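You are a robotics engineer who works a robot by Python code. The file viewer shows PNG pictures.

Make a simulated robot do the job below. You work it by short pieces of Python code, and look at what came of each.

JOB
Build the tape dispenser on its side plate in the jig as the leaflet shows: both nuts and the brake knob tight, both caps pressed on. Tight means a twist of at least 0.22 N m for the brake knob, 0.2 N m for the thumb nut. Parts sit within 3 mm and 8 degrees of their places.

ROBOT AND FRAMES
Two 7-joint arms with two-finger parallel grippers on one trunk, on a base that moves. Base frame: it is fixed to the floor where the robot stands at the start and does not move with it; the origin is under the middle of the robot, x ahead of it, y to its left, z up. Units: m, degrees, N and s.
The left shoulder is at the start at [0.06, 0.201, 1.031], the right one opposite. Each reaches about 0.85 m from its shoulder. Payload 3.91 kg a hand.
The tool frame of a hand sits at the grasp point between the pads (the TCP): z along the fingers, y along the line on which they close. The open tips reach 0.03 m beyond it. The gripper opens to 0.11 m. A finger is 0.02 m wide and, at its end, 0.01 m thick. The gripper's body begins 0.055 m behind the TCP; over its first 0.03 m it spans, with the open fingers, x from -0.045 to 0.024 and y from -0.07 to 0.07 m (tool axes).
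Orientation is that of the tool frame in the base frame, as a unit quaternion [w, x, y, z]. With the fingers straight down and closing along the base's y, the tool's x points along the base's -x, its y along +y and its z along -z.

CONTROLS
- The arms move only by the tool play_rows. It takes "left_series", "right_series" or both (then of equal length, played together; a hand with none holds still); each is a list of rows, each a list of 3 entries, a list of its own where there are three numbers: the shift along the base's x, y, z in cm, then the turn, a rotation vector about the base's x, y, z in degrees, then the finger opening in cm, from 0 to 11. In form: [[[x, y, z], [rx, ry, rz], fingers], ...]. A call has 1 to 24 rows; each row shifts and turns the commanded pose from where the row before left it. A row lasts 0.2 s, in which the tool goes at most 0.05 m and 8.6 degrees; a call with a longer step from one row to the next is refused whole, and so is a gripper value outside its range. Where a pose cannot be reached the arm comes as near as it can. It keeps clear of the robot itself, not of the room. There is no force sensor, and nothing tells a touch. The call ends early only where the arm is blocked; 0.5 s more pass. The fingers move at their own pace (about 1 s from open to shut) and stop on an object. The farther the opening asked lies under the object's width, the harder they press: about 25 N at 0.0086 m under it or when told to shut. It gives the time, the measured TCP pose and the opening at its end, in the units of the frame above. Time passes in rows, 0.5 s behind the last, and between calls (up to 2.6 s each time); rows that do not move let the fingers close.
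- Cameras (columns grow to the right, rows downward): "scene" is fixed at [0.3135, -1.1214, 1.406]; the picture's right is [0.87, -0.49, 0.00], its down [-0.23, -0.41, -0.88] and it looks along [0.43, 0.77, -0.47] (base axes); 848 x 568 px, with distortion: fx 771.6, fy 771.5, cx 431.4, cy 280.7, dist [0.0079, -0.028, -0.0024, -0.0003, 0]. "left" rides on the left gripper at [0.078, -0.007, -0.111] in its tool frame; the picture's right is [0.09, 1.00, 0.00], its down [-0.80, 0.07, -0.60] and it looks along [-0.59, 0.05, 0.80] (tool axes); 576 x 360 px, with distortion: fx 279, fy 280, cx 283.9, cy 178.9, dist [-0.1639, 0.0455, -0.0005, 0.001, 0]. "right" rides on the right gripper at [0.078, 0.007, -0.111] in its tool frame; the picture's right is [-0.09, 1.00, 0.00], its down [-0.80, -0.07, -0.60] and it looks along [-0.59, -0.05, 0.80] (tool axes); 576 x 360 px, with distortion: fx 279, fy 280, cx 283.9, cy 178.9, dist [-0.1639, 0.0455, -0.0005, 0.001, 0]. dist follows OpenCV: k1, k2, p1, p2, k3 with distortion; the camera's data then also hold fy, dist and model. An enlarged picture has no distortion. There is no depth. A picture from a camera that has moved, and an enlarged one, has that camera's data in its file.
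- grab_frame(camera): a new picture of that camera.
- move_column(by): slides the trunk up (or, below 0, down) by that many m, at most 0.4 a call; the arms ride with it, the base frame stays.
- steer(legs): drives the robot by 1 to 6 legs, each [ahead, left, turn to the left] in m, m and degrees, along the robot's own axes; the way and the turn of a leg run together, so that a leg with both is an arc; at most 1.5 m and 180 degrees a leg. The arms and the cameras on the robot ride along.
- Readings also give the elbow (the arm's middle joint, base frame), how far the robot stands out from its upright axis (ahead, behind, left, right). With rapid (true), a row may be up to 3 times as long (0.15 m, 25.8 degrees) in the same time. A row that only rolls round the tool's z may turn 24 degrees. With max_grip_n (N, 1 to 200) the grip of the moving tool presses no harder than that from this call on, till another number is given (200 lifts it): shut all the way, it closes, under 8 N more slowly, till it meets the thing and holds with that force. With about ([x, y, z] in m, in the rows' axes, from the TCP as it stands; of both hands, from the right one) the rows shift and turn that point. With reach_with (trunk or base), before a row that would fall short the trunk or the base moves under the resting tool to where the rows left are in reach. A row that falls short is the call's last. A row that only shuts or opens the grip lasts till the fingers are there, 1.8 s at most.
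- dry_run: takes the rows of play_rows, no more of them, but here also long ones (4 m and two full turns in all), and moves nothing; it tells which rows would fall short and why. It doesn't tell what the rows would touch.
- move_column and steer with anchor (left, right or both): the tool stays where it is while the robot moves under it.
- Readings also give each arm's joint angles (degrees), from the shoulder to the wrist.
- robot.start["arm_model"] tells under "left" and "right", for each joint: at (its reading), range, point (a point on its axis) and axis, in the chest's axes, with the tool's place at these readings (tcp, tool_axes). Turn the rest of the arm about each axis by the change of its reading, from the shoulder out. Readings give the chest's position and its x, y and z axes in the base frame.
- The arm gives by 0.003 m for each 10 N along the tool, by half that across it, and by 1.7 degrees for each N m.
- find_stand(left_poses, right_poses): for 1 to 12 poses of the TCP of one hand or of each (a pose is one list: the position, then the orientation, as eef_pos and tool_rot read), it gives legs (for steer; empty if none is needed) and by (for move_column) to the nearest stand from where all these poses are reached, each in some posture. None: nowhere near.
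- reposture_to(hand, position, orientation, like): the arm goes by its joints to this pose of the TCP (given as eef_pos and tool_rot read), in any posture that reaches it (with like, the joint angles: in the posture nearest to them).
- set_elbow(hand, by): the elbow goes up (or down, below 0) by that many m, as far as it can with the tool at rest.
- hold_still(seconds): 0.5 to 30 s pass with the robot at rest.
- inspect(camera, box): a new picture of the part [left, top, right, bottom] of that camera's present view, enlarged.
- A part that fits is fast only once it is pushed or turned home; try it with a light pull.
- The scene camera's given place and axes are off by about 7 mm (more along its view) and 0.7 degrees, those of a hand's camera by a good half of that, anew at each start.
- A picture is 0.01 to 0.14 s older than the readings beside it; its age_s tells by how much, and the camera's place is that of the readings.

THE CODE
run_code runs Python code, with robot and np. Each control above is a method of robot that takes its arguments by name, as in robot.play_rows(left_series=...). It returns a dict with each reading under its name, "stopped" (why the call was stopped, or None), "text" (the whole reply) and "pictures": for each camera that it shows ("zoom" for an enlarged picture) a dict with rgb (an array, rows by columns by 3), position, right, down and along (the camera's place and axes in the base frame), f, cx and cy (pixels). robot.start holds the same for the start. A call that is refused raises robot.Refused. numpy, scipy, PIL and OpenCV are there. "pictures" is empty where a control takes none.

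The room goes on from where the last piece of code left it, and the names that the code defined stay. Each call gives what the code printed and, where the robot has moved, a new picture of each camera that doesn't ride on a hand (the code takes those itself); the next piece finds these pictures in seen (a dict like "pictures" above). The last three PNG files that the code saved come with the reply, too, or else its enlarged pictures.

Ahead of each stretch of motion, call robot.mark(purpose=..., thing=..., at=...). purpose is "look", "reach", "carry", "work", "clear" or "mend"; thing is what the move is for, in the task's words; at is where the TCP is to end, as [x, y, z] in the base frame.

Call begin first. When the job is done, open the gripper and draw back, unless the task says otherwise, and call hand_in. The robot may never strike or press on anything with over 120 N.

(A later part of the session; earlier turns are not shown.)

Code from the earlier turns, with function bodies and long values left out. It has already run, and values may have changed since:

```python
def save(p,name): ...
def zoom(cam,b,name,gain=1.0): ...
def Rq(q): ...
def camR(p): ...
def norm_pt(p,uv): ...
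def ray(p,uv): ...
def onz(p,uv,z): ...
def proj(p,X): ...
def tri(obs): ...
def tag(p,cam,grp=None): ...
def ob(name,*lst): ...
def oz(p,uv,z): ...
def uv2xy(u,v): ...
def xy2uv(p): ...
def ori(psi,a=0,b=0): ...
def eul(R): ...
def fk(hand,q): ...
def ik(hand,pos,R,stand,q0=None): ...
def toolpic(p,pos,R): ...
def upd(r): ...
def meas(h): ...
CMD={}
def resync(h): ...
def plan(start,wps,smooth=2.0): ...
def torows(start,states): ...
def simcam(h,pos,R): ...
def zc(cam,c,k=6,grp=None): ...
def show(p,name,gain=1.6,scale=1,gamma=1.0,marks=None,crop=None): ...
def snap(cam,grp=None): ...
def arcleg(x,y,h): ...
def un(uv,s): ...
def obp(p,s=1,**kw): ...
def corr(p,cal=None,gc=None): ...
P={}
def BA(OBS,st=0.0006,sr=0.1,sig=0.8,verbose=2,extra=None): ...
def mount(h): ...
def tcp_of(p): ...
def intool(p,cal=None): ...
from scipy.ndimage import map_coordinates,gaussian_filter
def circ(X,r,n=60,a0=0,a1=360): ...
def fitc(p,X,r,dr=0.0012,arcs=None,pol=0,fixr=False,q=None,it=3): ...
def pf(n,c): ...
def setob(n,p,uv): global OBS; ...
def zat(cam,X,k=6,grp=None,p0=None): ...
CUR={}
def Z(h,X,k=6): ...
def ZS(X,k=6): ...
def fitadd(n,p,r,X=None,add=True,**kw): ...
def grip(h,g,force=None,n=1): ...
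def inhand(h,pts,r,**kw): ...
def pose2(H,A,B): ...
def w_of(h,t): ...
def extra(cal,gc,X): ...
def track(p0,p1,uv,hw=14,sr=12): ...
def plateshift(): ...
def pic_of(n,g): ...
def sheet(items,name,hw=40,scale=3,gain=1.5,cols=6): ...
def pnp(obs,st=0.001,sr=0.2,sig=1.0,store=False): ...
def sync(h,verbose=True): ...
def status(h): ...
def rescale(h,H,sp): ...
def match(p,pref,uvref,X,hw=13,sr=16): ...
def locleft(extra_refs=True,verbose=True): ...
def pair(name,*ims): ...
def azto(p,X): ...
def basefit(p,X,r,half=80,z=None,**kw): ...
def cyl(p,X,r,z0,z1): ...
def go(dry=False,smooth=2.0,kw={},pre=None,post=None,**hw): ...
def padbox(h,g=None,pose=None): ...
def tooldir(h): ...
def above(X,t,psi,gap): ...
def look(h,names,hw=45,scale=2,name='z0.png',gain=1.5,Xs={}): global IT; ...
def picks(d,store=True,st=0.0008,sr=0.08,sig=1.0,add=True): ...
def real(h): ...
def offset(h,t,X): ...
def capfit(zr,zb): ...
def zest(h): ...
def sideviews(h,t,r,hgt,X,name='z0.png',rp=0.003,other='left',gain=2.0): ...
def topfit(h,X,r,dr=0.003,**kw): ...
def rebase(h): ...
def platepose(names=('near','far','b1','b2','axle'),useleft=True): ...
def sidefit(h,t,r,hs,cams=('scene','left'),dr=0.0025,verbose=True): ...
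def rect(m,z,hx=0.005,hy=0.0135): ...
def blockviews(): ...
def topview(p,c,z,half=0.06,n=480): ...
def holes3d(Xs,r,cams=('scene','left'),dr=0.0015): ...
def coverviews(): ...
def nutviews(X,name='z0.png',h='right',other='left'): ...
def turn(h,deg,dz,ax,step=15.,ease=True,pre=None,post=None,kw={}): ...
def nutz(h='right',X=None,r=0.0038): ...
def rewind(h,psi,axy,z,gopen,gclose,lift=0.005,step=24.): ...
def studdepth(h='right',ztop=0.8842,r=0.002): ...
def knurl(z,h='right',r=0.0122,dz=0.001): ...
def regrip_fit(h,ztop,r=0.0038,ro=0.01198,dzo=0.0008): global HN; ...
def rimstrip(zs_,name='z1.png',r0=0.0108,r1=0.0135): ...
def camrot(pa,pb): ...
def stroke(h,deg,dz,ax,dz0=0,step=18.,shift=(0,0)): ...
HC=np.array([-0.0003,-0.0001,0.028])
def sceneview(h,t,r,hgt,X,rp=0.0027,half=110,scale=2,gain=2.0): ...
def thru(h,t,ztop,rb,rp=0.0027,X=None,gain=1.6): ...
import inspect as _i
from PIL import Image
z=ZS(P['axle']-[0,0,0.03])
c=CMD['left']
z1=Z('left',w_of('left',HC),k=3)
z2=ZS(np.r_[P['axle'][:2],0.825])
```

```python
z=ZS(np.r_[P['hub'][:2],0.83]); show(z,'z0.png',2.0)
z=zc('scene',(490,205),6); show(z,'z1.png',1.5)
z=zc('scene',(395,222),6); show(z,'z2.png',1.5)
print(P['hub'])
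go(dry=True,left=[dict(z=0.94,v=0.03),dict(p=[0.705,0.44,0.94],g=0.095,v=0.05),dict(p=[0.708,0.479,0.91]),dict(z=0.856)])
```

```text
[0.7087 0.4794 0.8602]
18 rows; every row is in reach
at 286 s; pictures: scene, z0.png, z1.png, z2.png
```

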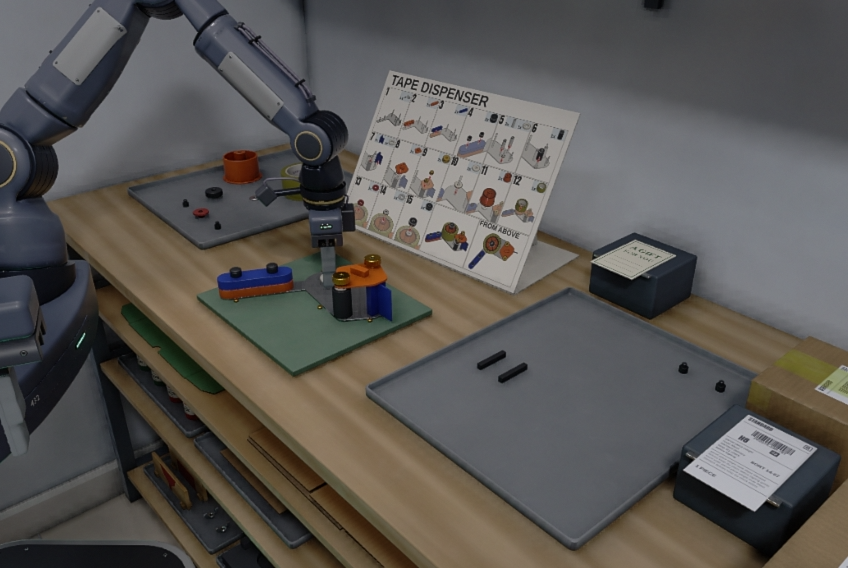

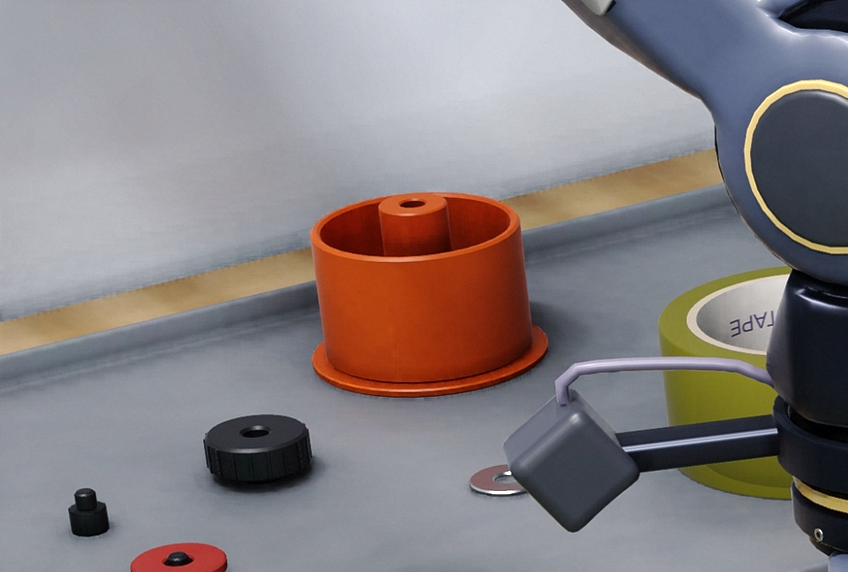

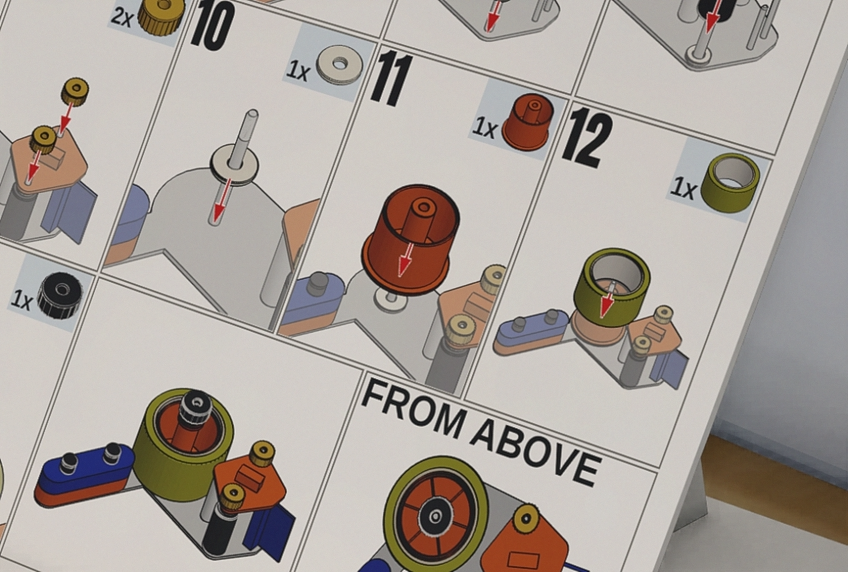

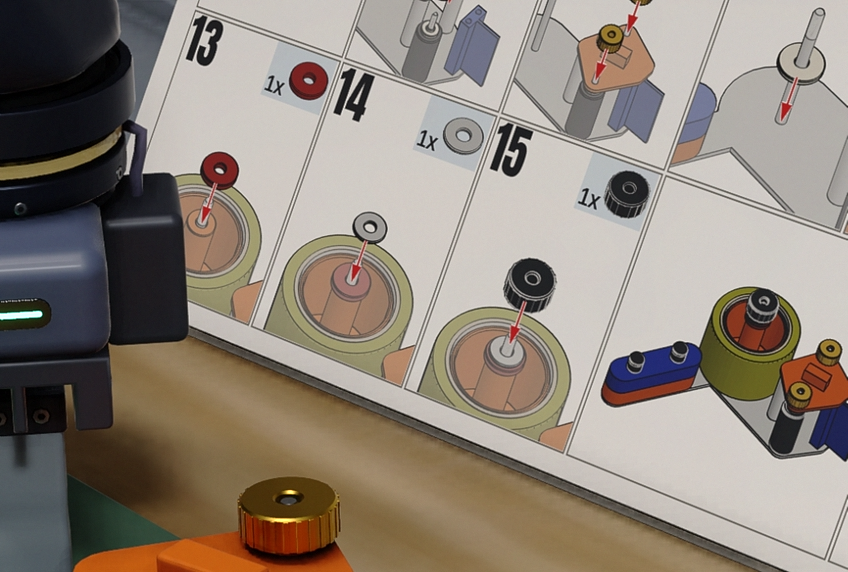

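```python
robot.mark(purpose='clear',thing='large white washer',at=[0.687,-0.084,0.935])
go(pre=0.042,left=[dict(z=0.935,v=0.03)])
sync('left')
za=Z('left',np.r_[P['axle'][:2],0.84],k=2.5)
zb=ZS(np.r_[P['axle'][:2],0.83])
pair('z0.png',show(za,None,1.6),show(zb,None,2.0,1,crop=[200,100,650,460]))
```

```text
L80 cmd [ 0.6872 -0.084   0.935 ] [-20.   0.   0.] | cam-cmd [ 0.2 -4.  -1. ] [ 0.07 -0.18 -0.02] | read-cmd [ 0.1 -4.7 -2. ] [ 0.08 -0.09  0.13] | g 0.0418 q7 23.3 t 288.5
at 289 s; pictures: scene, z0.png
```

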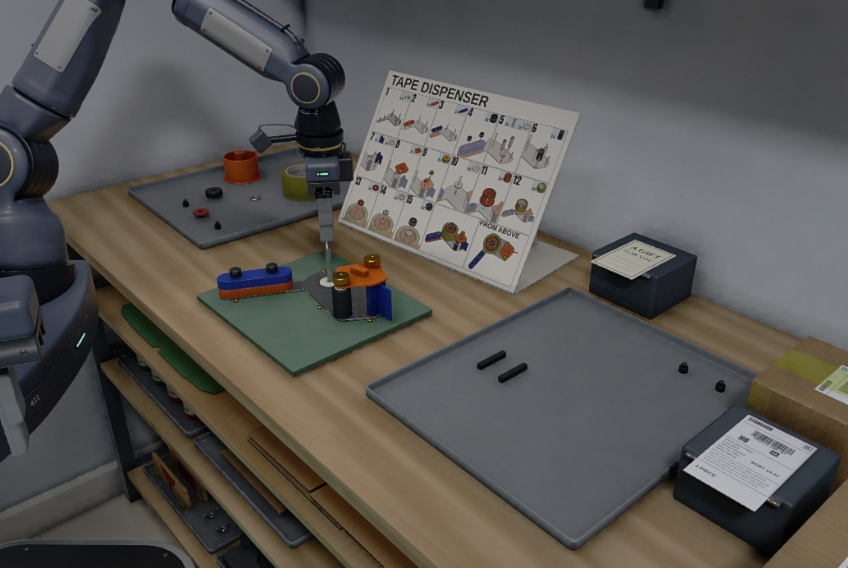

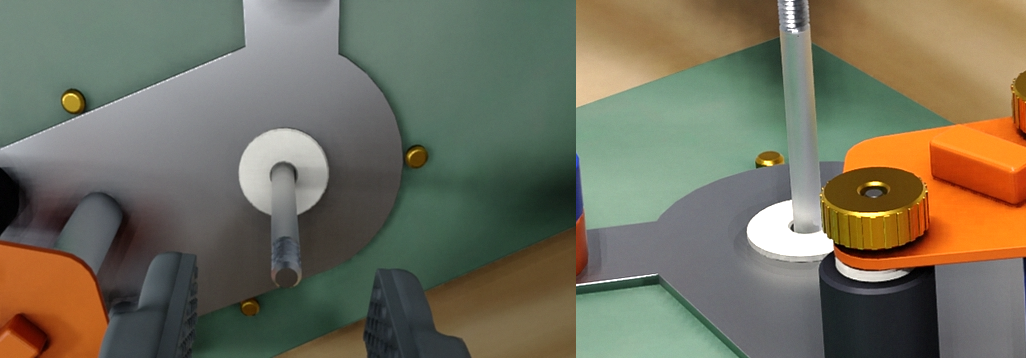

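```python
print({k:np.round(v,4) for k,v in P.items()})
look('left',['axle','br1','br4','far','near','cL'],45,name='z0.png')
SAX=ZS(P['axle']); show(SAX,'z1.png',2.0,1,marks=[proj(corr(SAX),circ(P['axle'],0.0027)),proj(corr(SAX),circ(np.r_[P['axle'][:2],0.8185],0.004))])
show(CUR['left'],'z2.png',1.6,1.5)
```

```text
{'axle': array([ 0.6857, -0.0859,  0.8944]), 'b1': array([ 0.7056, -0.2068,  0.8523]), 'b2': array([ 0.7211, -0.2033,  0.8523]), 'bl1': array([ 0.9487, -0.3813,  0.8195]), 'br1': array([ 0.6936, -0.0393,  0.8158]), 'br2': array([ 0.5568, -0.033 ,  0.8158]), 'br3': array([ 0.5385, -0.0695,  0.8158]), 'br4': array([ 0.6447, -0.1495,  0.8157]), 'br5': array([ 0.7377, -0.1141,  0.8157]), 'br6': array([ 0.696 , -0.2202,  0.8158]), 'cL': array([ 0.6533, -0.0597,  0.8156]), 'cR': array([ 0.6434, -0.0888,  0.8157]), 'far': array([ 0.7279, -0.1626,  0.884 ]), 'hub': array([0.7087, 0.4794, 0.8602]), 'k1': array([ 0.9416, -0.497 ,  0.857 ]), 'k2': array([ 0.951 , -0.5099,  0.857 ]), 'knob': array([0.6238, 0.3909, 0.8202]), 'mid': array([ 0.6833, -0.1554,  0.869 ]), 'near': array([ 0.6646, -0.1934,  0.884 ]), 'nut1': array([ 0.6751, -0.4025,  0.8179]), 'o1': array([ 0.857 , -0.4554,  0.8196]), 'o2': array([ 0.8263, -0.5014,  0.8196]), 'pin1': array([ 0.5468, -0.0512,  0.854 ]), 'pin2': array([ 0.6008, -0.0632,  0.854 ]), 'roller': array([ 0.7555, -0.4621,  0.8515]), 'sp1': array([ 0.7328, -0.4003,  0.8566]), 'w1': array([ 1.0182, -0.53  ,  0.8153]), 'w2': array([ 1.0302, -0.5836,  0.8153]), 'white': array([0.5603, 0.3666, 0.816 ]), 'h1a': array([ 0.602 , -0.0622,  0.8781]), 'h2a': array([ 0.5481, -0.0499,  0.878 ]), 'pend': array([ 0.5332, -0.048 ,  0.8157]), 'bl2': array([ 0.9912, -0.4169,  0.8195]), 'cap1': array([ 0.712 , -0.6299,  0.8045]), 'cap2': array([ 1.0141,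 -0.4805,  0.8045]), 'sp2': array([ 0.8192, -0.3377,  0.8567]), 'near_0': array([ 0.6649, -0.1938,  0.884 ]), 'far_0': array([ 0.7283, -0.1631,  0.884 ]), 'mid_0': array([ 0.6837, -0.1559,  0.869 ]), 'b1_0': array([ 0.7059, -0.2072,  0.8523]), 'b2_0': array([ 0.7214, -0.2038,  0.8523]), 'axle_0': array([ 0.6863, -0.0864,  0.8944]), 'c1': array([ 0.7954, -0.6278,  0.8075]), 'c2': array([ 0.8654, -0.6176,  0.8075]), 'nut2': array([ 0.7092, -0.5556,  0.8179]), 'steel': array([0.6952, 0.3437, 0.8055]), 'red': array([0.5749, 0.3008, 0.8158]), 'tape': array([0.8021, 0.33  , 0.851 ])}
tile 180 px; marks at 90
at 289 s; pictures: z0.png, z1.png, z2.png
```

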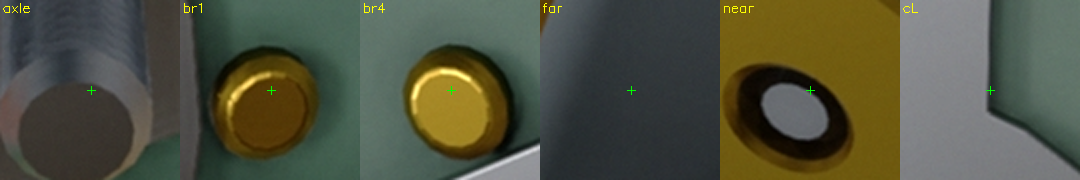

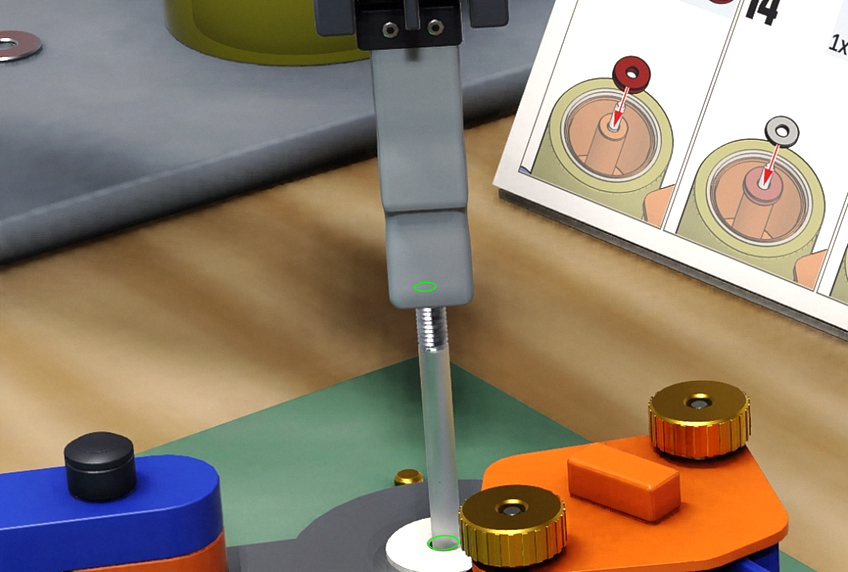

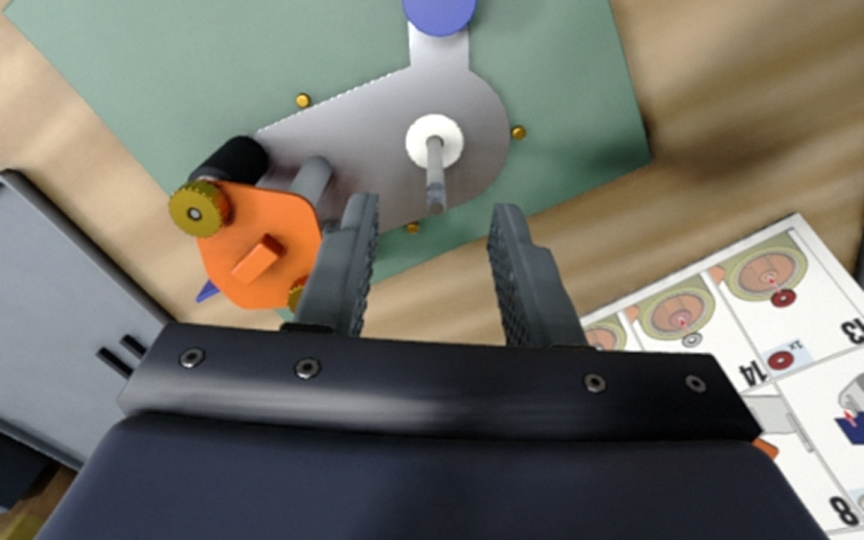

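```python
picks({'axle':(76,133),'br1':(269,113),'br4':(446,112),'near':(795,111),'cL':(988,109)},add=False,st=0.001,sr=0.1)
offset('left',np.array([0,0,0.04]),P['axle'])
q=intool(CUR['left'])
mk=[proj(q,circ([0,0,0.005],0.037)),proj(q,circ([0,0,0.053],0.042))]
a,R=real('left')
pts=[]
for n in ['br1','br2','br3','br4','near','far','cL','cR','pin2','pin1']:
    t=R.T@(P[n]-(a+[0,0,0.018])); uv=proj(q,t); pts.append(uv); print(n,uv.round())
show(CUR['left'],'z2.png',1.6,1.5,marks=mk+pts)
```

```text
L80 shift mm [-1.02  1.46 -1.9 ] rot deg [-0.24 -0.    0.09] sd [0.27 0.25 0.19] [0.06 0.07 0.05] res [ 1.2 -2.5  0.1  0.6 -1.1 -1.6  0.1  1.9 -0.7  2.1]
real-cmd [-0.8 -2.9 -2.8] [-19.84  -0.26  -0.24] | part - target mm [ 0.76 -1.18 -2.14]
br1 [[343.  83.]]
br2 [[ 318. -108.]]
br3 [[ 258. -125.]]
br4 [[206.  62.]]
near [[141. 131.]]
far [[212. 188.]]
cL [[311.  43.]]
cR [[273.  40.]]
pin2 [[291. -27.]]
pin1 [[ 289. -146.]]
at 289 s; pictures: z2.png
```

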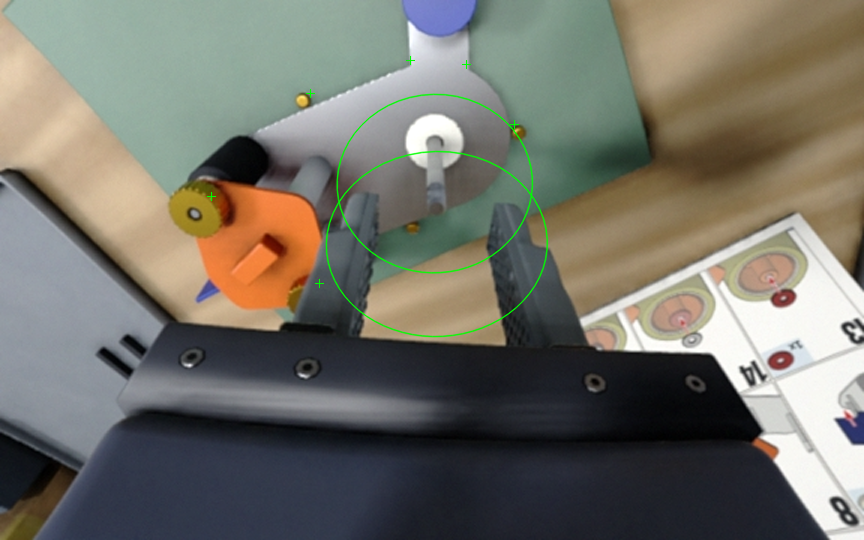

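```python
robot.mark(purpose='reach',thing='orange hub',at=[0.708,0.479,0.857])
go(left=[dict(p=[0.706,0.45,0.935],g=0.098,v=0.05),dict(p=[0.708,0.479,0.905],v=0.02)])
sync('left')
za=Z('left',np.r_[P['hub'][:2],0.84],k=2.5)
show(za,'z0.png',1.6,1.6,marks=[proj(corr(za),circ(P['hub'],0.01225)),proj(corr(za),circ(np.r_[P['hub'][:2],0.8515],0.037)),proj(corr(za),circ(np.r_[P['hub'][:2],0.806],0.042))])
show(CUR['left'],'z1.png',1.6,1.5)
```

```text
L81 cmd [0.708 0.479 0.905] [-20.   0.   0.] | cam-cmd [-1.1 -2.4  0.3] [-0.27  0.14  0.11] | read-cmd [-1.8 -3.6 -1.6] [-0.28  0.38  0.17] | g 0.0981 q7 -59.8 t 292.2
at 292 s; pictures: scene, z0.png, z1.png
```

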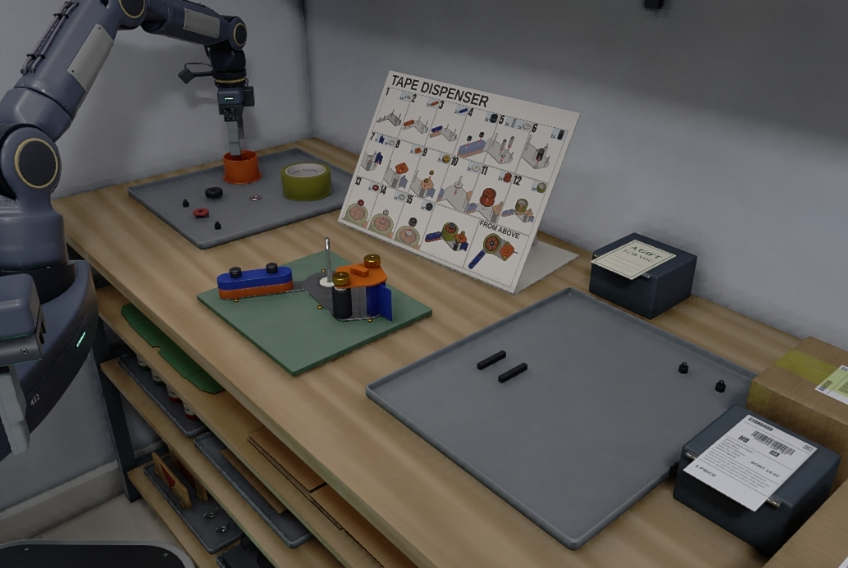

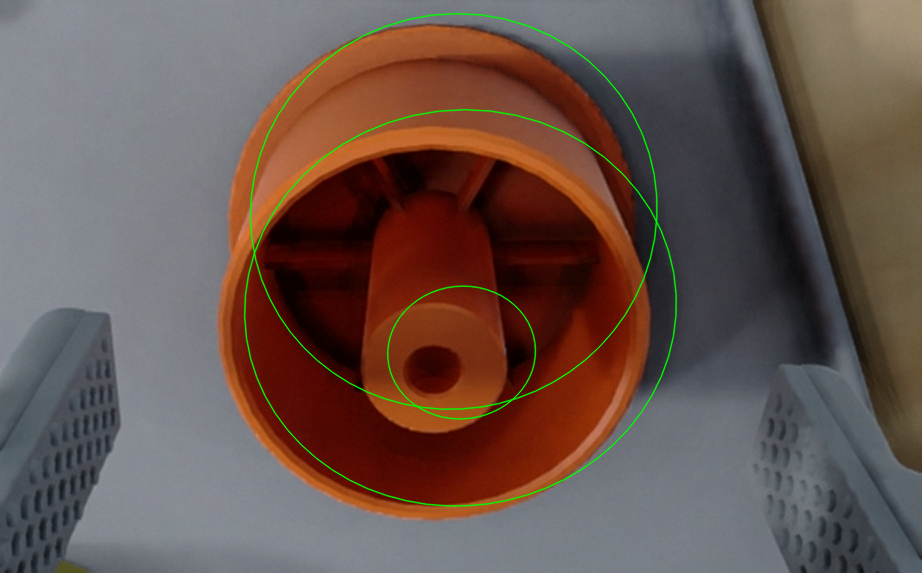

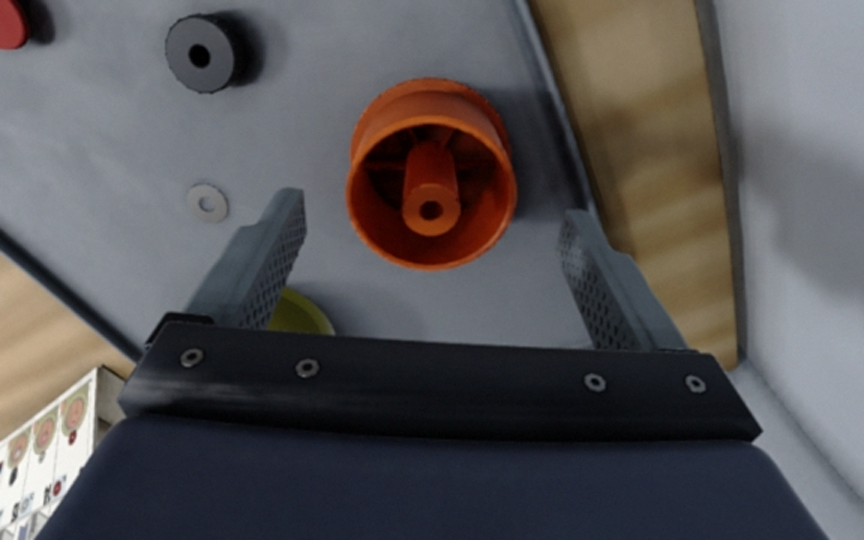

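```python
za=Z('left',np.r_[P['hub'][:2],0.84],k=2.8)
q=corr(za)
hb=onz if False else None
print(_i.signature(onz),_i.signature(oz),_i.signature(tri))
X0=np.array([0.7100,0.4745,0.8602])
res={}
for n,zz,r,arcs in [('boss',0.8602,0.012,[(-110,70)]),('bore',0.8602,0.0045,None),('rim',0.8515,0.037,[(-110,70)]),('flange',0.806,0.042,[(95,225)])]:
    c_=fitc(za,[X0[0],X0[1],zz],r,dr=0.002,arcs=arcs); res[n]=c_; print(n,c_['X'].round(4),round(c_['r']*1000,2),round(c_['mad'],3))
show(za,'z0.png',1.6,1.6,marks=[c_['ring'] for c_ in res.values()])
zs=ZS(np.r_[P['hub'][:2],0.83])
show(zs,'z1.png',2.0,2,crop=[280,140,580,400],marks=[proj(corr(zs),circ(c_['X'],c_['r'])) for c_ in res.values()])
print(tcp_of(CUR['left'])[0],meas('left')[0])
```

```text
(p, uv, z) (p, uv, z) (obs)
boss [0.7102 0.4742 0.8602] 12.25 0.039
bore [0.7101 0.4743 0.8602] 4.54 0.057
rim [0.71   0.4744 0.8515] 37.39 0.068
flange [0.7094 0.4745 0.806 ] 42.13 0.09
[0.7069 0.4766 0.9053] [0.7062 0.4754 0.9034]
at 292 s; pictures: z0.png, z1.png
```

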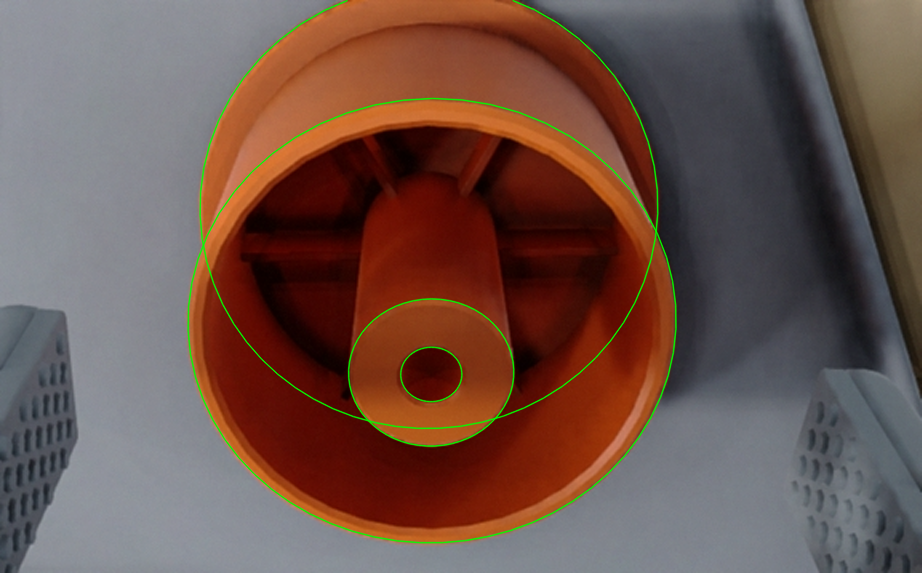

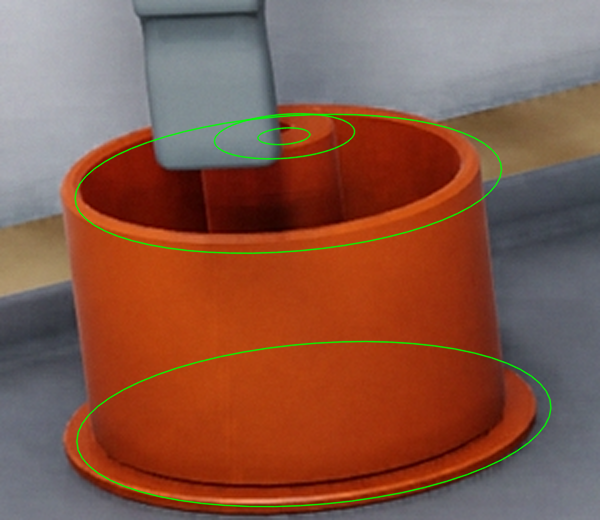

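```python
for n,X in [('knob',P['knob']),('steel',P['steel']),('red',P['red'])]:
    globals()['V_'+n]=Z('left',X)
c=CMD['left']
go(left=[dict(p=[c[0]+0.002,c[1]-0.0016,0.875],v=0.012),dict(z=0.8585,v=0.008,g=0.088)],post=0.062)
sync('left')
za=Z('left',w_of('left',[0,0,0.01]),k=2.2); q=intool(za)
zs=ZS(np.r_[P['hub'][:2],0.84])
res={}
for n,zz,r,arcs in [('boss',-0.0033,0.012,[(110,250)]),('bore',-0.0033,0.0045,None),('rim',0.0055,0.037,[(-50,50),(130,230)]),('flange',0.052,0.042,[(-50,50)])]:
    c_=fitc(za,[0,0,zz],r,dr=0.002,arcs=arcs,q=q,fixr=(n in('rim','flange'))); res[n]=c_; print(n,(c_['X']*1000).round(2),round(c_['r']*1000,2),round(c_['mad'],3))
show(za,'z0.png',1.6,1.6,marks=[c_['ring'] for c_ in res.values()])
show(zs,'z1.png',2.0,1)
```

```text
L82 cmd [0.71   0.4774 0.8585] [-20.   0.   0.] | cam-cmd [-0.2 -1.1 -1.8] [ 0.12  0.25 -0.22] | read-cmd [-0.6 -1.7 -2.7] [ 0.08  0.3  -0.29] | g 0.0727 q7 -59.2 t 294.5
boss [-0.11 -0.11 -3.3 ] 12.17 0.053
bore [ 0.02 -0.19 -3.3 ] 4.47 0.084
rim [-0.08 -0.07  5.5 ] 37.0 0.119
flange [ 0.73 -0.27 52.  ] 42.0 0.345
at 295 s; pictures: scene, z0.png, z1.png
```

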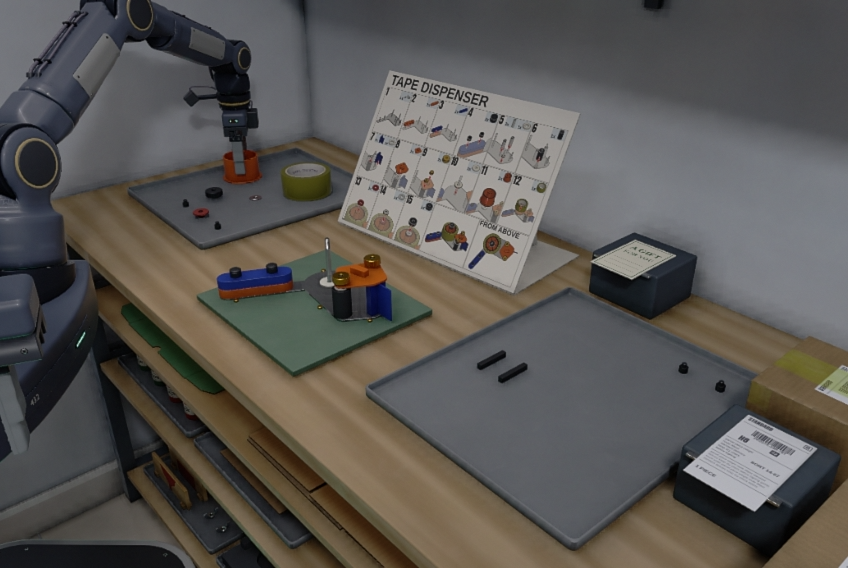

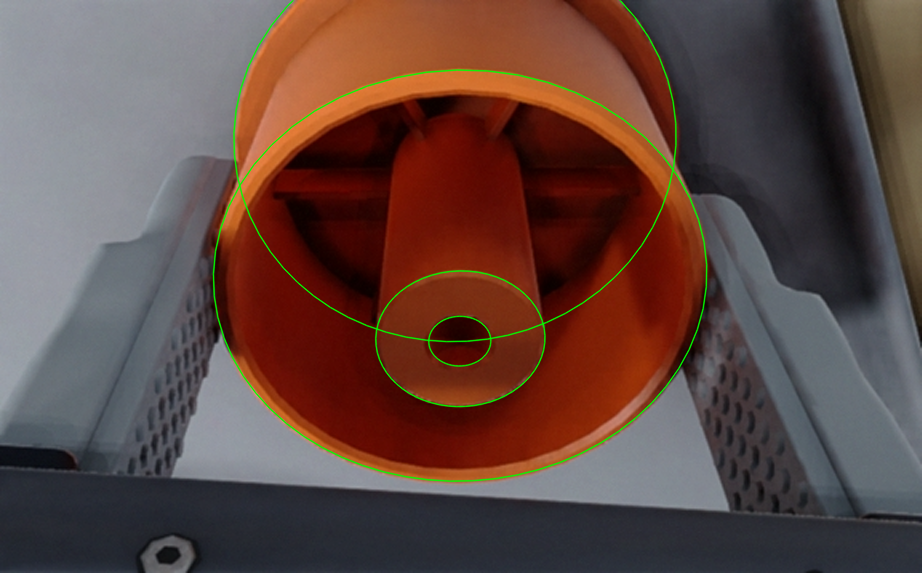

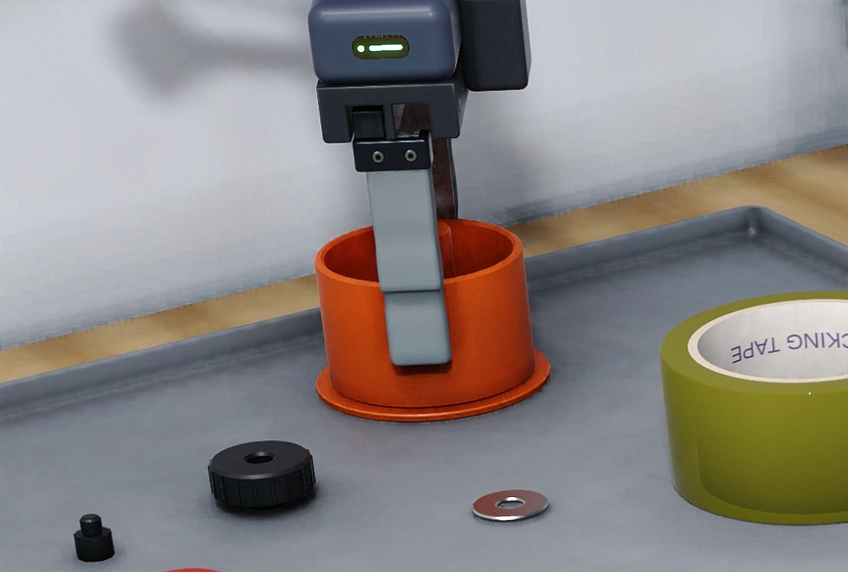

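```python
HC=np.array([0.0,-0.0001,0.0538])
robot.mark(purpose='carry',thing='orange hub',at=[0.6857,-0.0858,0.872])
go(left=[dict(z=0.93,v=0.03),dict(p=[0.703,0.36,0.975],v=0.05),dict(p=[0.6868,-0.0838,0.978],v=0.05),dict(z=0.960,v=0.006)])
sync('left')
look('left',['br1','br4','near','cL','cR'],45,name='z0.png')
za=Z('left',w_of('left',[0,0,0.03]),k=2.0); q=intool(za)
res={}
for n,zz,r,arcs in [('boss',-0.0033,0.012,[(110,250)]),('bore',-0.0033,0.0045,None),('rim',0.0055,0.037,[(-50,50),(130,230)]),('flange',0.052,0.042,[(-70,70)])]:
    c_=fitc(za,[0,0,zz],r,dr=0.002,arcs=arcs,q=q,fixr=(n in('rim','flange'))); res[n]=c_; print(n,(c_['X']*1000).round(2),round(c_['r']*1000,2),round(c_['mad'],3))
show(za,'z1.png',1.6,1.6,marks=[c_['ring'] for c_ in res.values()])
```

```text
L83 cmd [ 0.6868 -0.0838  0.96  ] [-20.   0.   0.] | cam-cmd [-0.9 -1.1 -2. ] [ 0.2   0.29 -0.12] | read-cmd [-0.3 -0.3 -2.4] [ 0.08  0.32 -0.17] | g 0.0727 q7 23.9 t 298.8
tile 180 px; marks at 90
boss [-0.18 -0.17 -3.3 ] 12.15 0.076
bore [ 0.08 -0.18 -3.3 ] 4.43 0.061
rim [-0.04 -0.19  5.5 ] 37.0 0.102
flange [ 0.43 -0.01 52.  ] 42.0 0.071
at 299 s; pictures: scene, z0.png, z1.png
```

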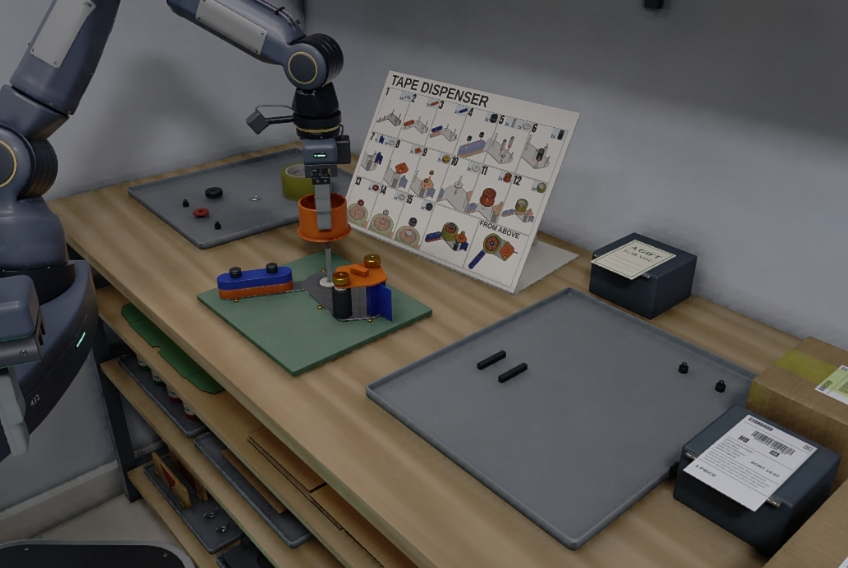

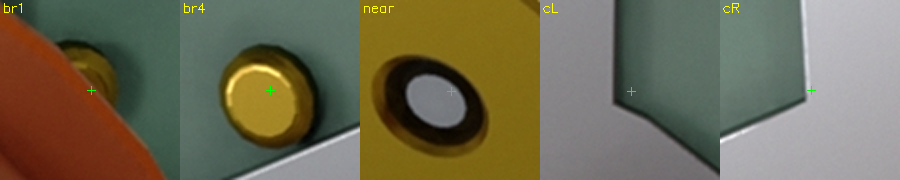

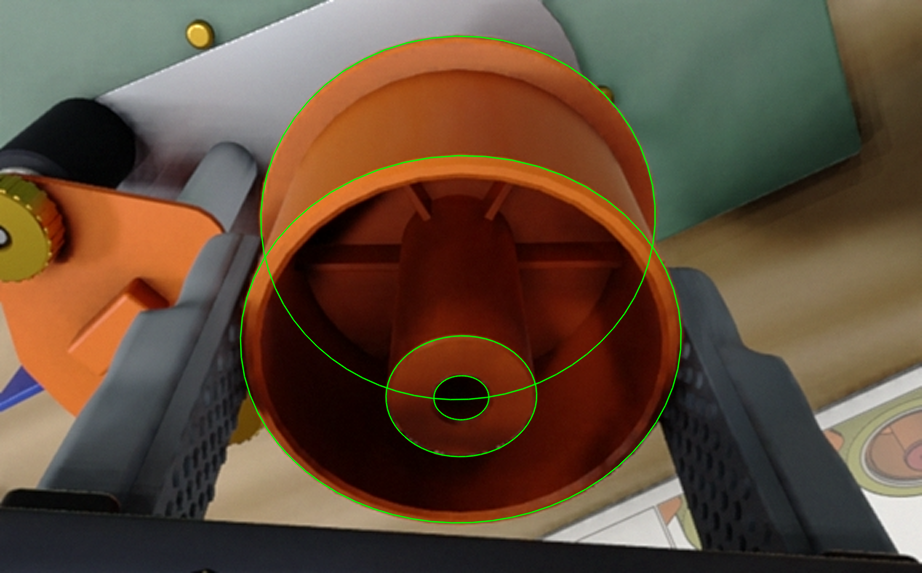

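```python
picks({'br4':(261,101),'near':(436,101),'cL':(613,103),'cR':(806,100)},add=False,st=0.001,sr=0.1)
HC=np.array([0.0002,-0.0001,0.0545])
d=offset('left',HC,P['axle'])
zs=ZS(P['axle']+[0,0,0.005]); a,R=real('left'); B=a+R@HC
mk=[proj(corr(zs),circ(B,0.042)),proj(corr(zs),circ(B+[0,0,0.0025],0.042)),proj(corr(zs),circ(B+[0,0,0.049],0.037)),proj(corr(zs),[P['axle'],P['axle']-[0,0,0.07]])]
show(zs,'z0.png',2.0,2,crop=[220,60,640,480],marks=mk)
f1=fitc(zs,B+[0,0,0.001],0.042,dr=0.002,arcs=[(150,200),(-70,0)],fixr=True); print('flange scene',((f1['X']-P['axle'])*1000).round(2),f1['mad'])
```

```text
L83 shift mm [-0.2   0.91 -0.28] rot deg [0.03 0.07 0.05] sd [0.37 0.42 0.29] [0.09 0.08 0.07] res [-0.8 -0.6  1.  -0.   3.  -0.1 -3.2  0.6]
real-cmd [-1.2 -0.1 -2.4] [-19.74   0.36  -0.12] | part - target mm [-0.75  2.02  8.75]
flange scene [0.98 8.15 9.75] 0.12551200550608987
at 299 s; pictures: z0.png
```

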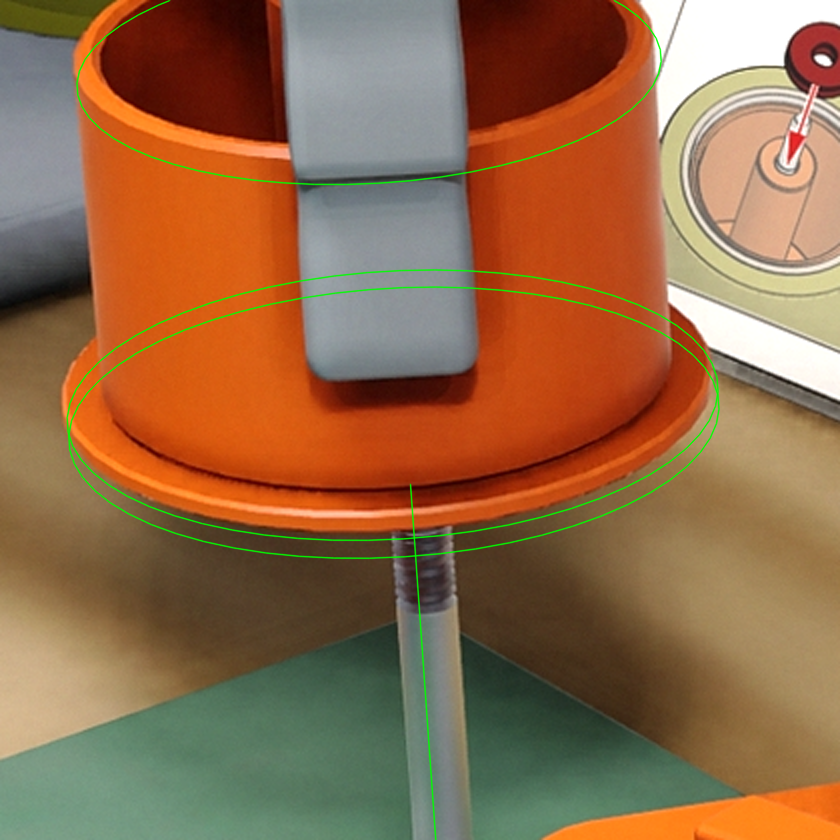

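```python
ims=[]
for X in [P['axle']-[0,0,0.02],P['axle']+[0,0,0.005],P['axle']-[0.01,0.02,0.03]]:
    zs=ZS(X); q=corr(zs); print(np.round(zs['position'],4),np.round(zs['along'],4),zs['f'],zs['cx'],zs['cy'])
    mk=[proj(q,[P['axle'],P['axle']-[0,0,0.076]]),proj(q,P['near']),proj(q,P['far']),proj(q,P['br1']),proj(q,circ(np.r_[P['axle'][:2],0.8185],0.016))]
    a,R=real('left')
    mk+=[proj(q,[a+R@np.array(t) for t in [(-.01,-.0465,0.0),(-.01,-.0465,0.03),(.01,-.0465,0.03),(.01,-.0465,0.0)]])]
    ims.append(show(zs,None,2.0,1,marks=mk))
for i,im in enumerate(ims): Image.fromarray(im).save(f'z{i}.png')
```

```text
[ 0.3135 -1.1214  1.406 ] [ 0.4283  0.7719 -0.4699] 4610.0 1047.4 471.8
[ 0.3135 -1.1214  1.406 ] [ 0.4283  0.7719 -0.4699] 4610.0 1053.3 555.4
[ 0.3135 -1.1214  1.406 ] [ 0.4283  0.7719 -0.4699] 4610.0 1053.3 400.0
at 299 s; pictures: z0.png, z1.png, z2.png
```

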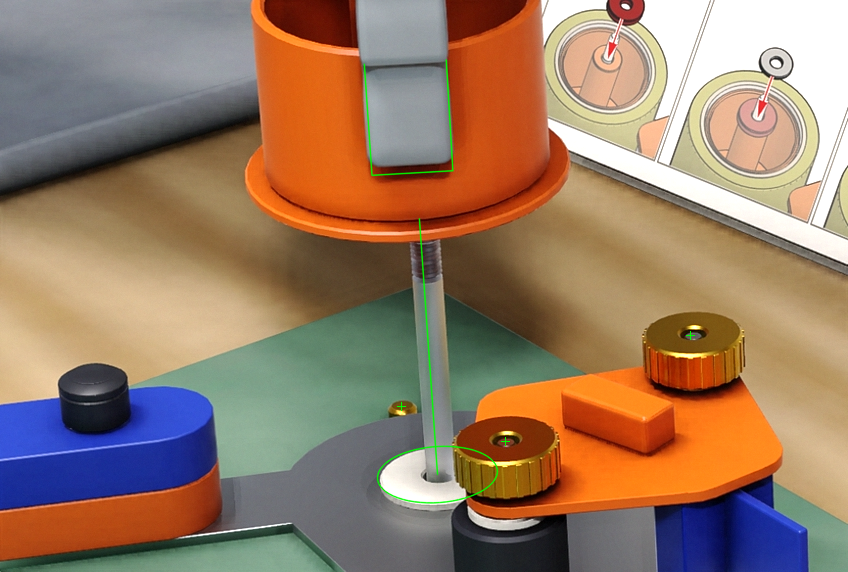

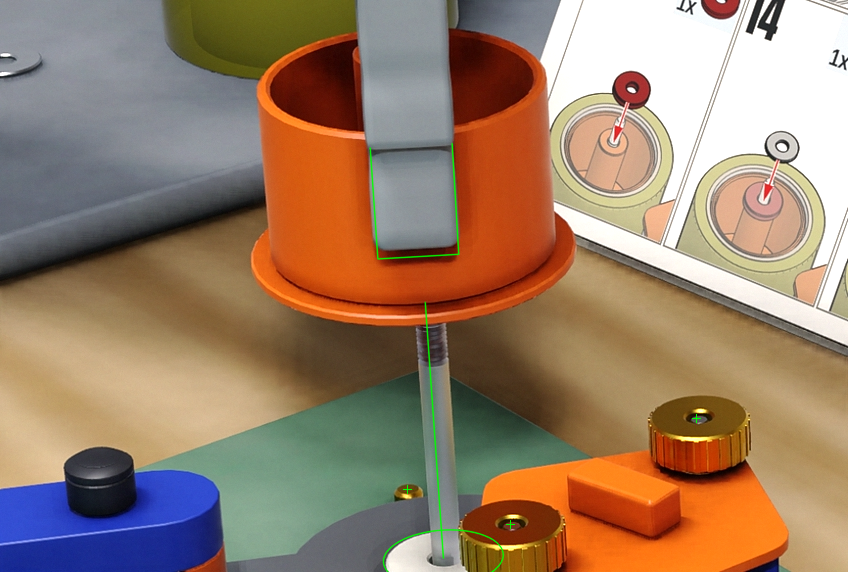

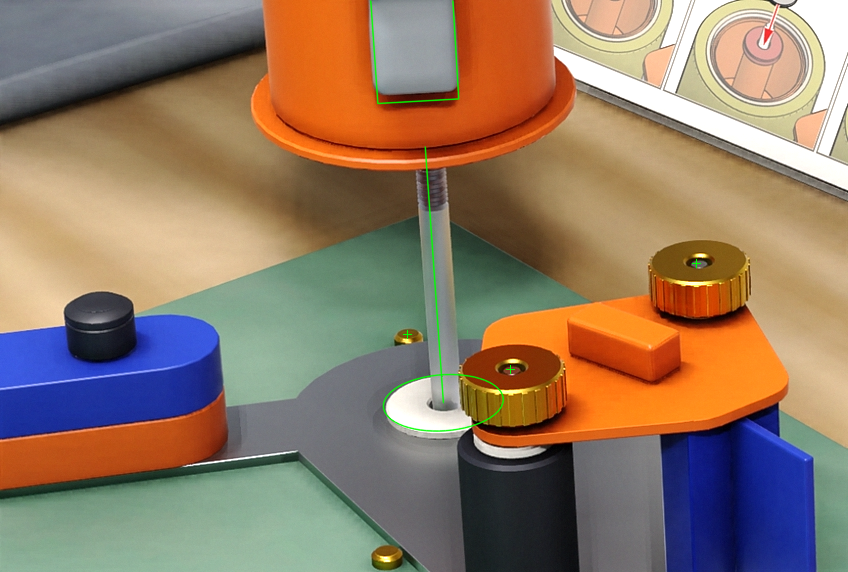

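```python
z=ZS(P['axle']-[0,0,0.03]); show(z,'z0.png',1.8)
def edges_row(p,y,x0,x1):
    im=gaussian_filter(p['rgb'].astype(float),(2,0.7,0)); g=np.linalg.norm(np.gradient(im[y,x0:x1],axis=0),axis=1)
    return g
def axleline(p,zs_=(0.835,0.845,0.855,0.865,0.875)):
    q=corr(p); im=gaussian_filter(np.sqrt(p['rgb'].astype(float)),(1.5,0.7,0)); out=[]
    v=P['axle']-q['position']; v[2]=0; v/=np.linalg.norm(v); e=np.array([v[1],-v[0],0])
    for zz in zs_:
        s=np.linspace(-0.007,0.007,141); pts=np.r_[P['axle'][:2],zz]+s[:,None]*e; uv=proj(q,pts)
        val=np.stack([map_coordinates(im[...,c],[uv[:,1],uv[:,0]],order=1) for c in range(3)],1); g=np.linalg.norm(np.gradient(val,axis=0),axis=1)
        l=s[:50][g[:50].argmax()]; r=s[91:][g[91:].argmax()]; out.append((zz,round((l+r)/2*1000,2),round((r-l)*1000,2)))
    return out,e
print(axleline(z)); print(axleline(SAX))
```

```text
([(0.835, np.float64(1.15), np.float64(7.9)), (0.845, np.float64(1.1), np.float64(8.2)), (0.855, np.float64(1.05), np.float64(7.9)), (0.865, np.float64(1.05), np.float64(8.1)), (0.875, np.float64(1.1), np.float64(8.0))], array([ 0.9402, -0.3405,  0.    ]))
([(0.835, np.float64(0.9), np.float64(8.0)), (0.845, np.float64(1.0), np.float64(8.0)), (0.855, np.float64(1.0), np.float64(8.0)), (0.865, np.float64(0.95), np.float64(7.9)), (0.875, np.float64(1.05), np.float64(7.9))], array([ 0.9402, -0.3405,  0.    ]))
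at 299 s; pictures: z0.png
```

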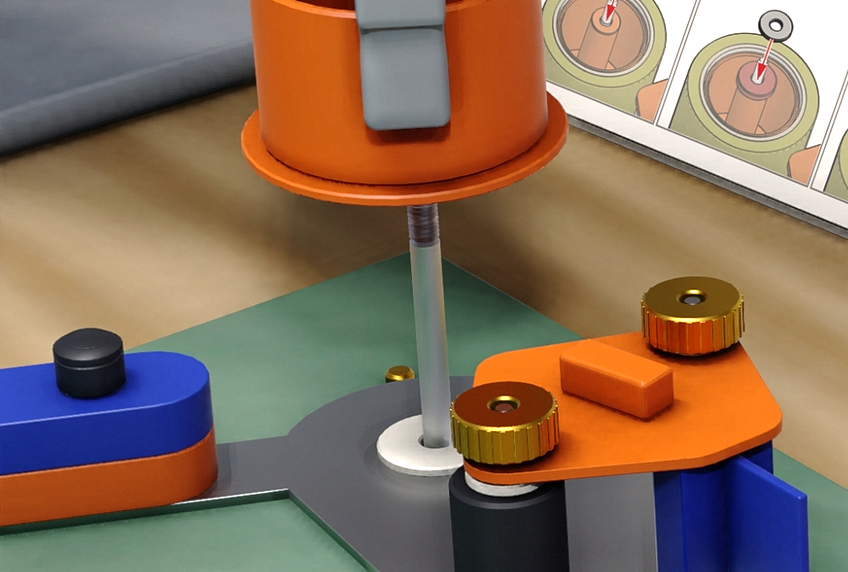

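```python
PL=['axle','near','far','cL','cR','mid','pin1','pin2']
for n in PL: P[n]=P[n]+np.array([0.0009,-0.0006,0])
def silh(p,X,r,zs_,dr=0.003):
    q=corr(p); im=gaussian_filter(np.sqrt(p['rgb'].astype(float)),(1.5,0.7,0)); out=[]
    v=X-q['position']; v[2]=0; v/=np.linalg.norm(v); e=np.array([v[1],-v[0],0])
    for zz in zs_:
        ed=[]
        for sg in (-1,1):
            s=sg*r+np.linspace(-dr,dr,61); uv=proj(q,np.r_[X[:2],zz]+s[:,None]*e)
            val=np.stack([map_coordinates(im[...,c],[uv[:,1],uv[:,0]],order=1) for c in range(3)],1); g=np.linalg.norm(np.gradient(val,axis=0),axis=1)
            ed.append(s[g.argmax()])
        out.append((round(zz,4),round(float(np.mean(ed))*1000,2),round(float(np.diff(ed)[0])*1000,2)))
    return out
zs=ZS(P['axle']+[0,0,0.005])
print('axle',silh(zs,P['axle'],0.004,[0.845,0.855,0.865,0.875],0.002))
print('drum',silh(zs,P['axle'],0.037,np.arange(0.917,0.955,0.005),0.005))
picks({'br4':(261,101),'near':(436,101),'cL':(613,103),'cR':(806,100)},add=False,st=0.001,sr=0.1)
d=offset('left',HC,P['axle']); e=np.array([0.9402,-0.3405,0]); v=np.array([0.3405,0.9402,0]); print(d@e,d@v)
a,R=real('left'); B=a+R@HC
for zz in (0.003,0.004,0.005):
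    f1=fitc(zs,np.r_[B[:2],B[2]+zz],0.042,dr=0.002,arcs=[(175,325)],fixr=True); dd=(f1['X']-P['axle']); print(zz,round(dd@e*1000,2),round(dd@v*1000,2),round(dd[2]*1000,2),f1['mad'])
show(zs,'z0.png',2.0,2,crop=[220,60,640,480],marks=[f1['ring']])
```

```text
axle [(0.845, -0.1, 7.93), (0.855, 0.03, 7.93), (0.865, 0.0, 8.0), (0.875, -0.03, 7.8)]
drum [(np.float64(0.917), -2.5, 74.33), (np.float64(0.922), -3.17, 73.0), (np.float64(0.927), 0.33, 80.0), (np.float64(0.932), -1.0, 77.33), (np.float64(0.937), -1.17, 76.67), (np.float64(0.942), -2.67, 73.67), (np.float64(0.947), -2.92, 73.17), (np.float64(0.952), -0.75, 68.83)]
L83 shift mm [ 0.91  0.51 -0.26] rot deg [ 0.02  0.14 -0.04] sd [0.37 0.42 0.29] [0.09 0.08 0.07] res [ 0.1 -5.2  1.2  1.8  2.4  0.9 -3.7  2. ]
real-cmd [-0.3 -0.6 -2.5] [-19.84   0.43  -0.15] | part - target mm [-0.78  2.09  8.67]
-0.0014492513200250003 0.0016969347575737505
0.003 -2.72 3.66 11.67 0.16545633204580884
0.004 -2.73 1.66 12.67 0.2349582784949289
0.005 -2.87 3.57 13.67 0.16404183330432504
at 299 s; pictures: z0.png
```

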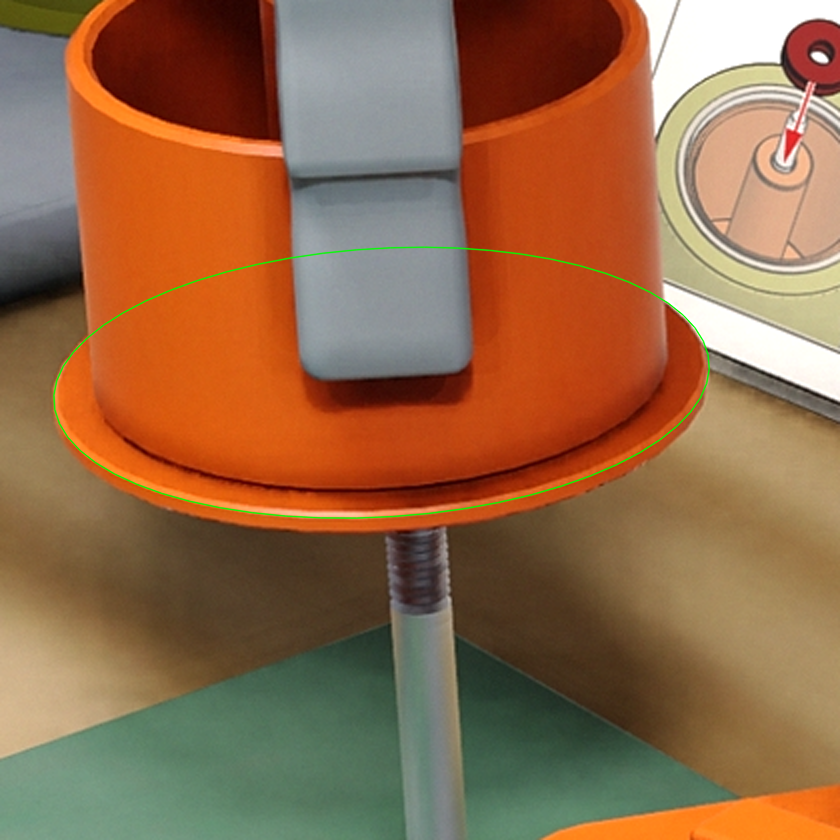

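```python
for n in ['cL','cR','pin1','pin2']: P[n]=P[n]-np.array([0.0009,-0.0006,0])
P['near']=P['near']-np.array([0.0004,-0.0002,0])
picks({'br4':(261,101),'near':(436,101),'cL':(613,103),'cR':(806,100)},add=False,st=0.001,sr=0.1)
HC=np.array([0.0003,-0.0001,0.051])
d=offset('left',HC,P['axle']); print(d@e,d@v)
a,R=real('left'); B=a+R@HC
f1=fitc(zs,B+[0,0,0.0007],0.042,dr=0.001,arcs=[(140,200),(300,360)],fixr=False); dd=(f1['X']-P['axle']); print('flange',round(dd@e*1000,2),round(dd@v*1000,2),round(dd[2]*1000,2),f1['r'],f1['mad'])
T=a+R@np.array([0,0,0.005])
f2=fitc(zs,T+[0,0,0.0007],0.037,dr=0.0012,arcs=[(110,175),(-35,35)],fixr=False); dd=(f2['X']-P['axle']); print('rim',round(dd@e*1000,2),round(dd@v*1000,2),round(dd[2]*1000,2),f2['r'],f2['mad'])
print(silh(zs,B,0.037,np.arange(0.917,0.955,0.005),0.0012))
show(zs,'z0.png',2.0,2,crop=[220,0,640,380],marks=[f1['ring'],f2['ring']])
```

```text
L83 shift mm [-0.    0.99  0.33] rot deg [0.01 0.13 0.13] sd [0.37 0.42 0.29] [0.09 0.08 0.07] res [-0.3 -1.5  1.1  1.   2.5 -0.1 -3.2  0.4]
real-cmd [-1.1  0.  -1.8] [-19.67   0.41  -0.16] | part - target mm [-1.67  2.78 12.79]
-0.002520076980487101 0.0020491799940202857
flange -2.99 0.34 13.49 0.041784749475929805 0.12817017239422426
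rim -1.07 5.42 59.49 0.035233656009274604 0.1397924987109056
[(np.float64(0.917), -0.26, 73.88), (np.float64(0.922), -0.54, 73.08), (np.float64(0.927), 0.44, 75.52), (np.float64(0.932), -0.3, 73.72), (np.float64(0.937), -0.36, 73.04), (np.float64(0.942), 0.1, 74.44), (np.float64(0.947), -0.32, 73.28), (np.float64(0.952), -0.3, 73.24)]
at 299 s; pictures: z0.png
```

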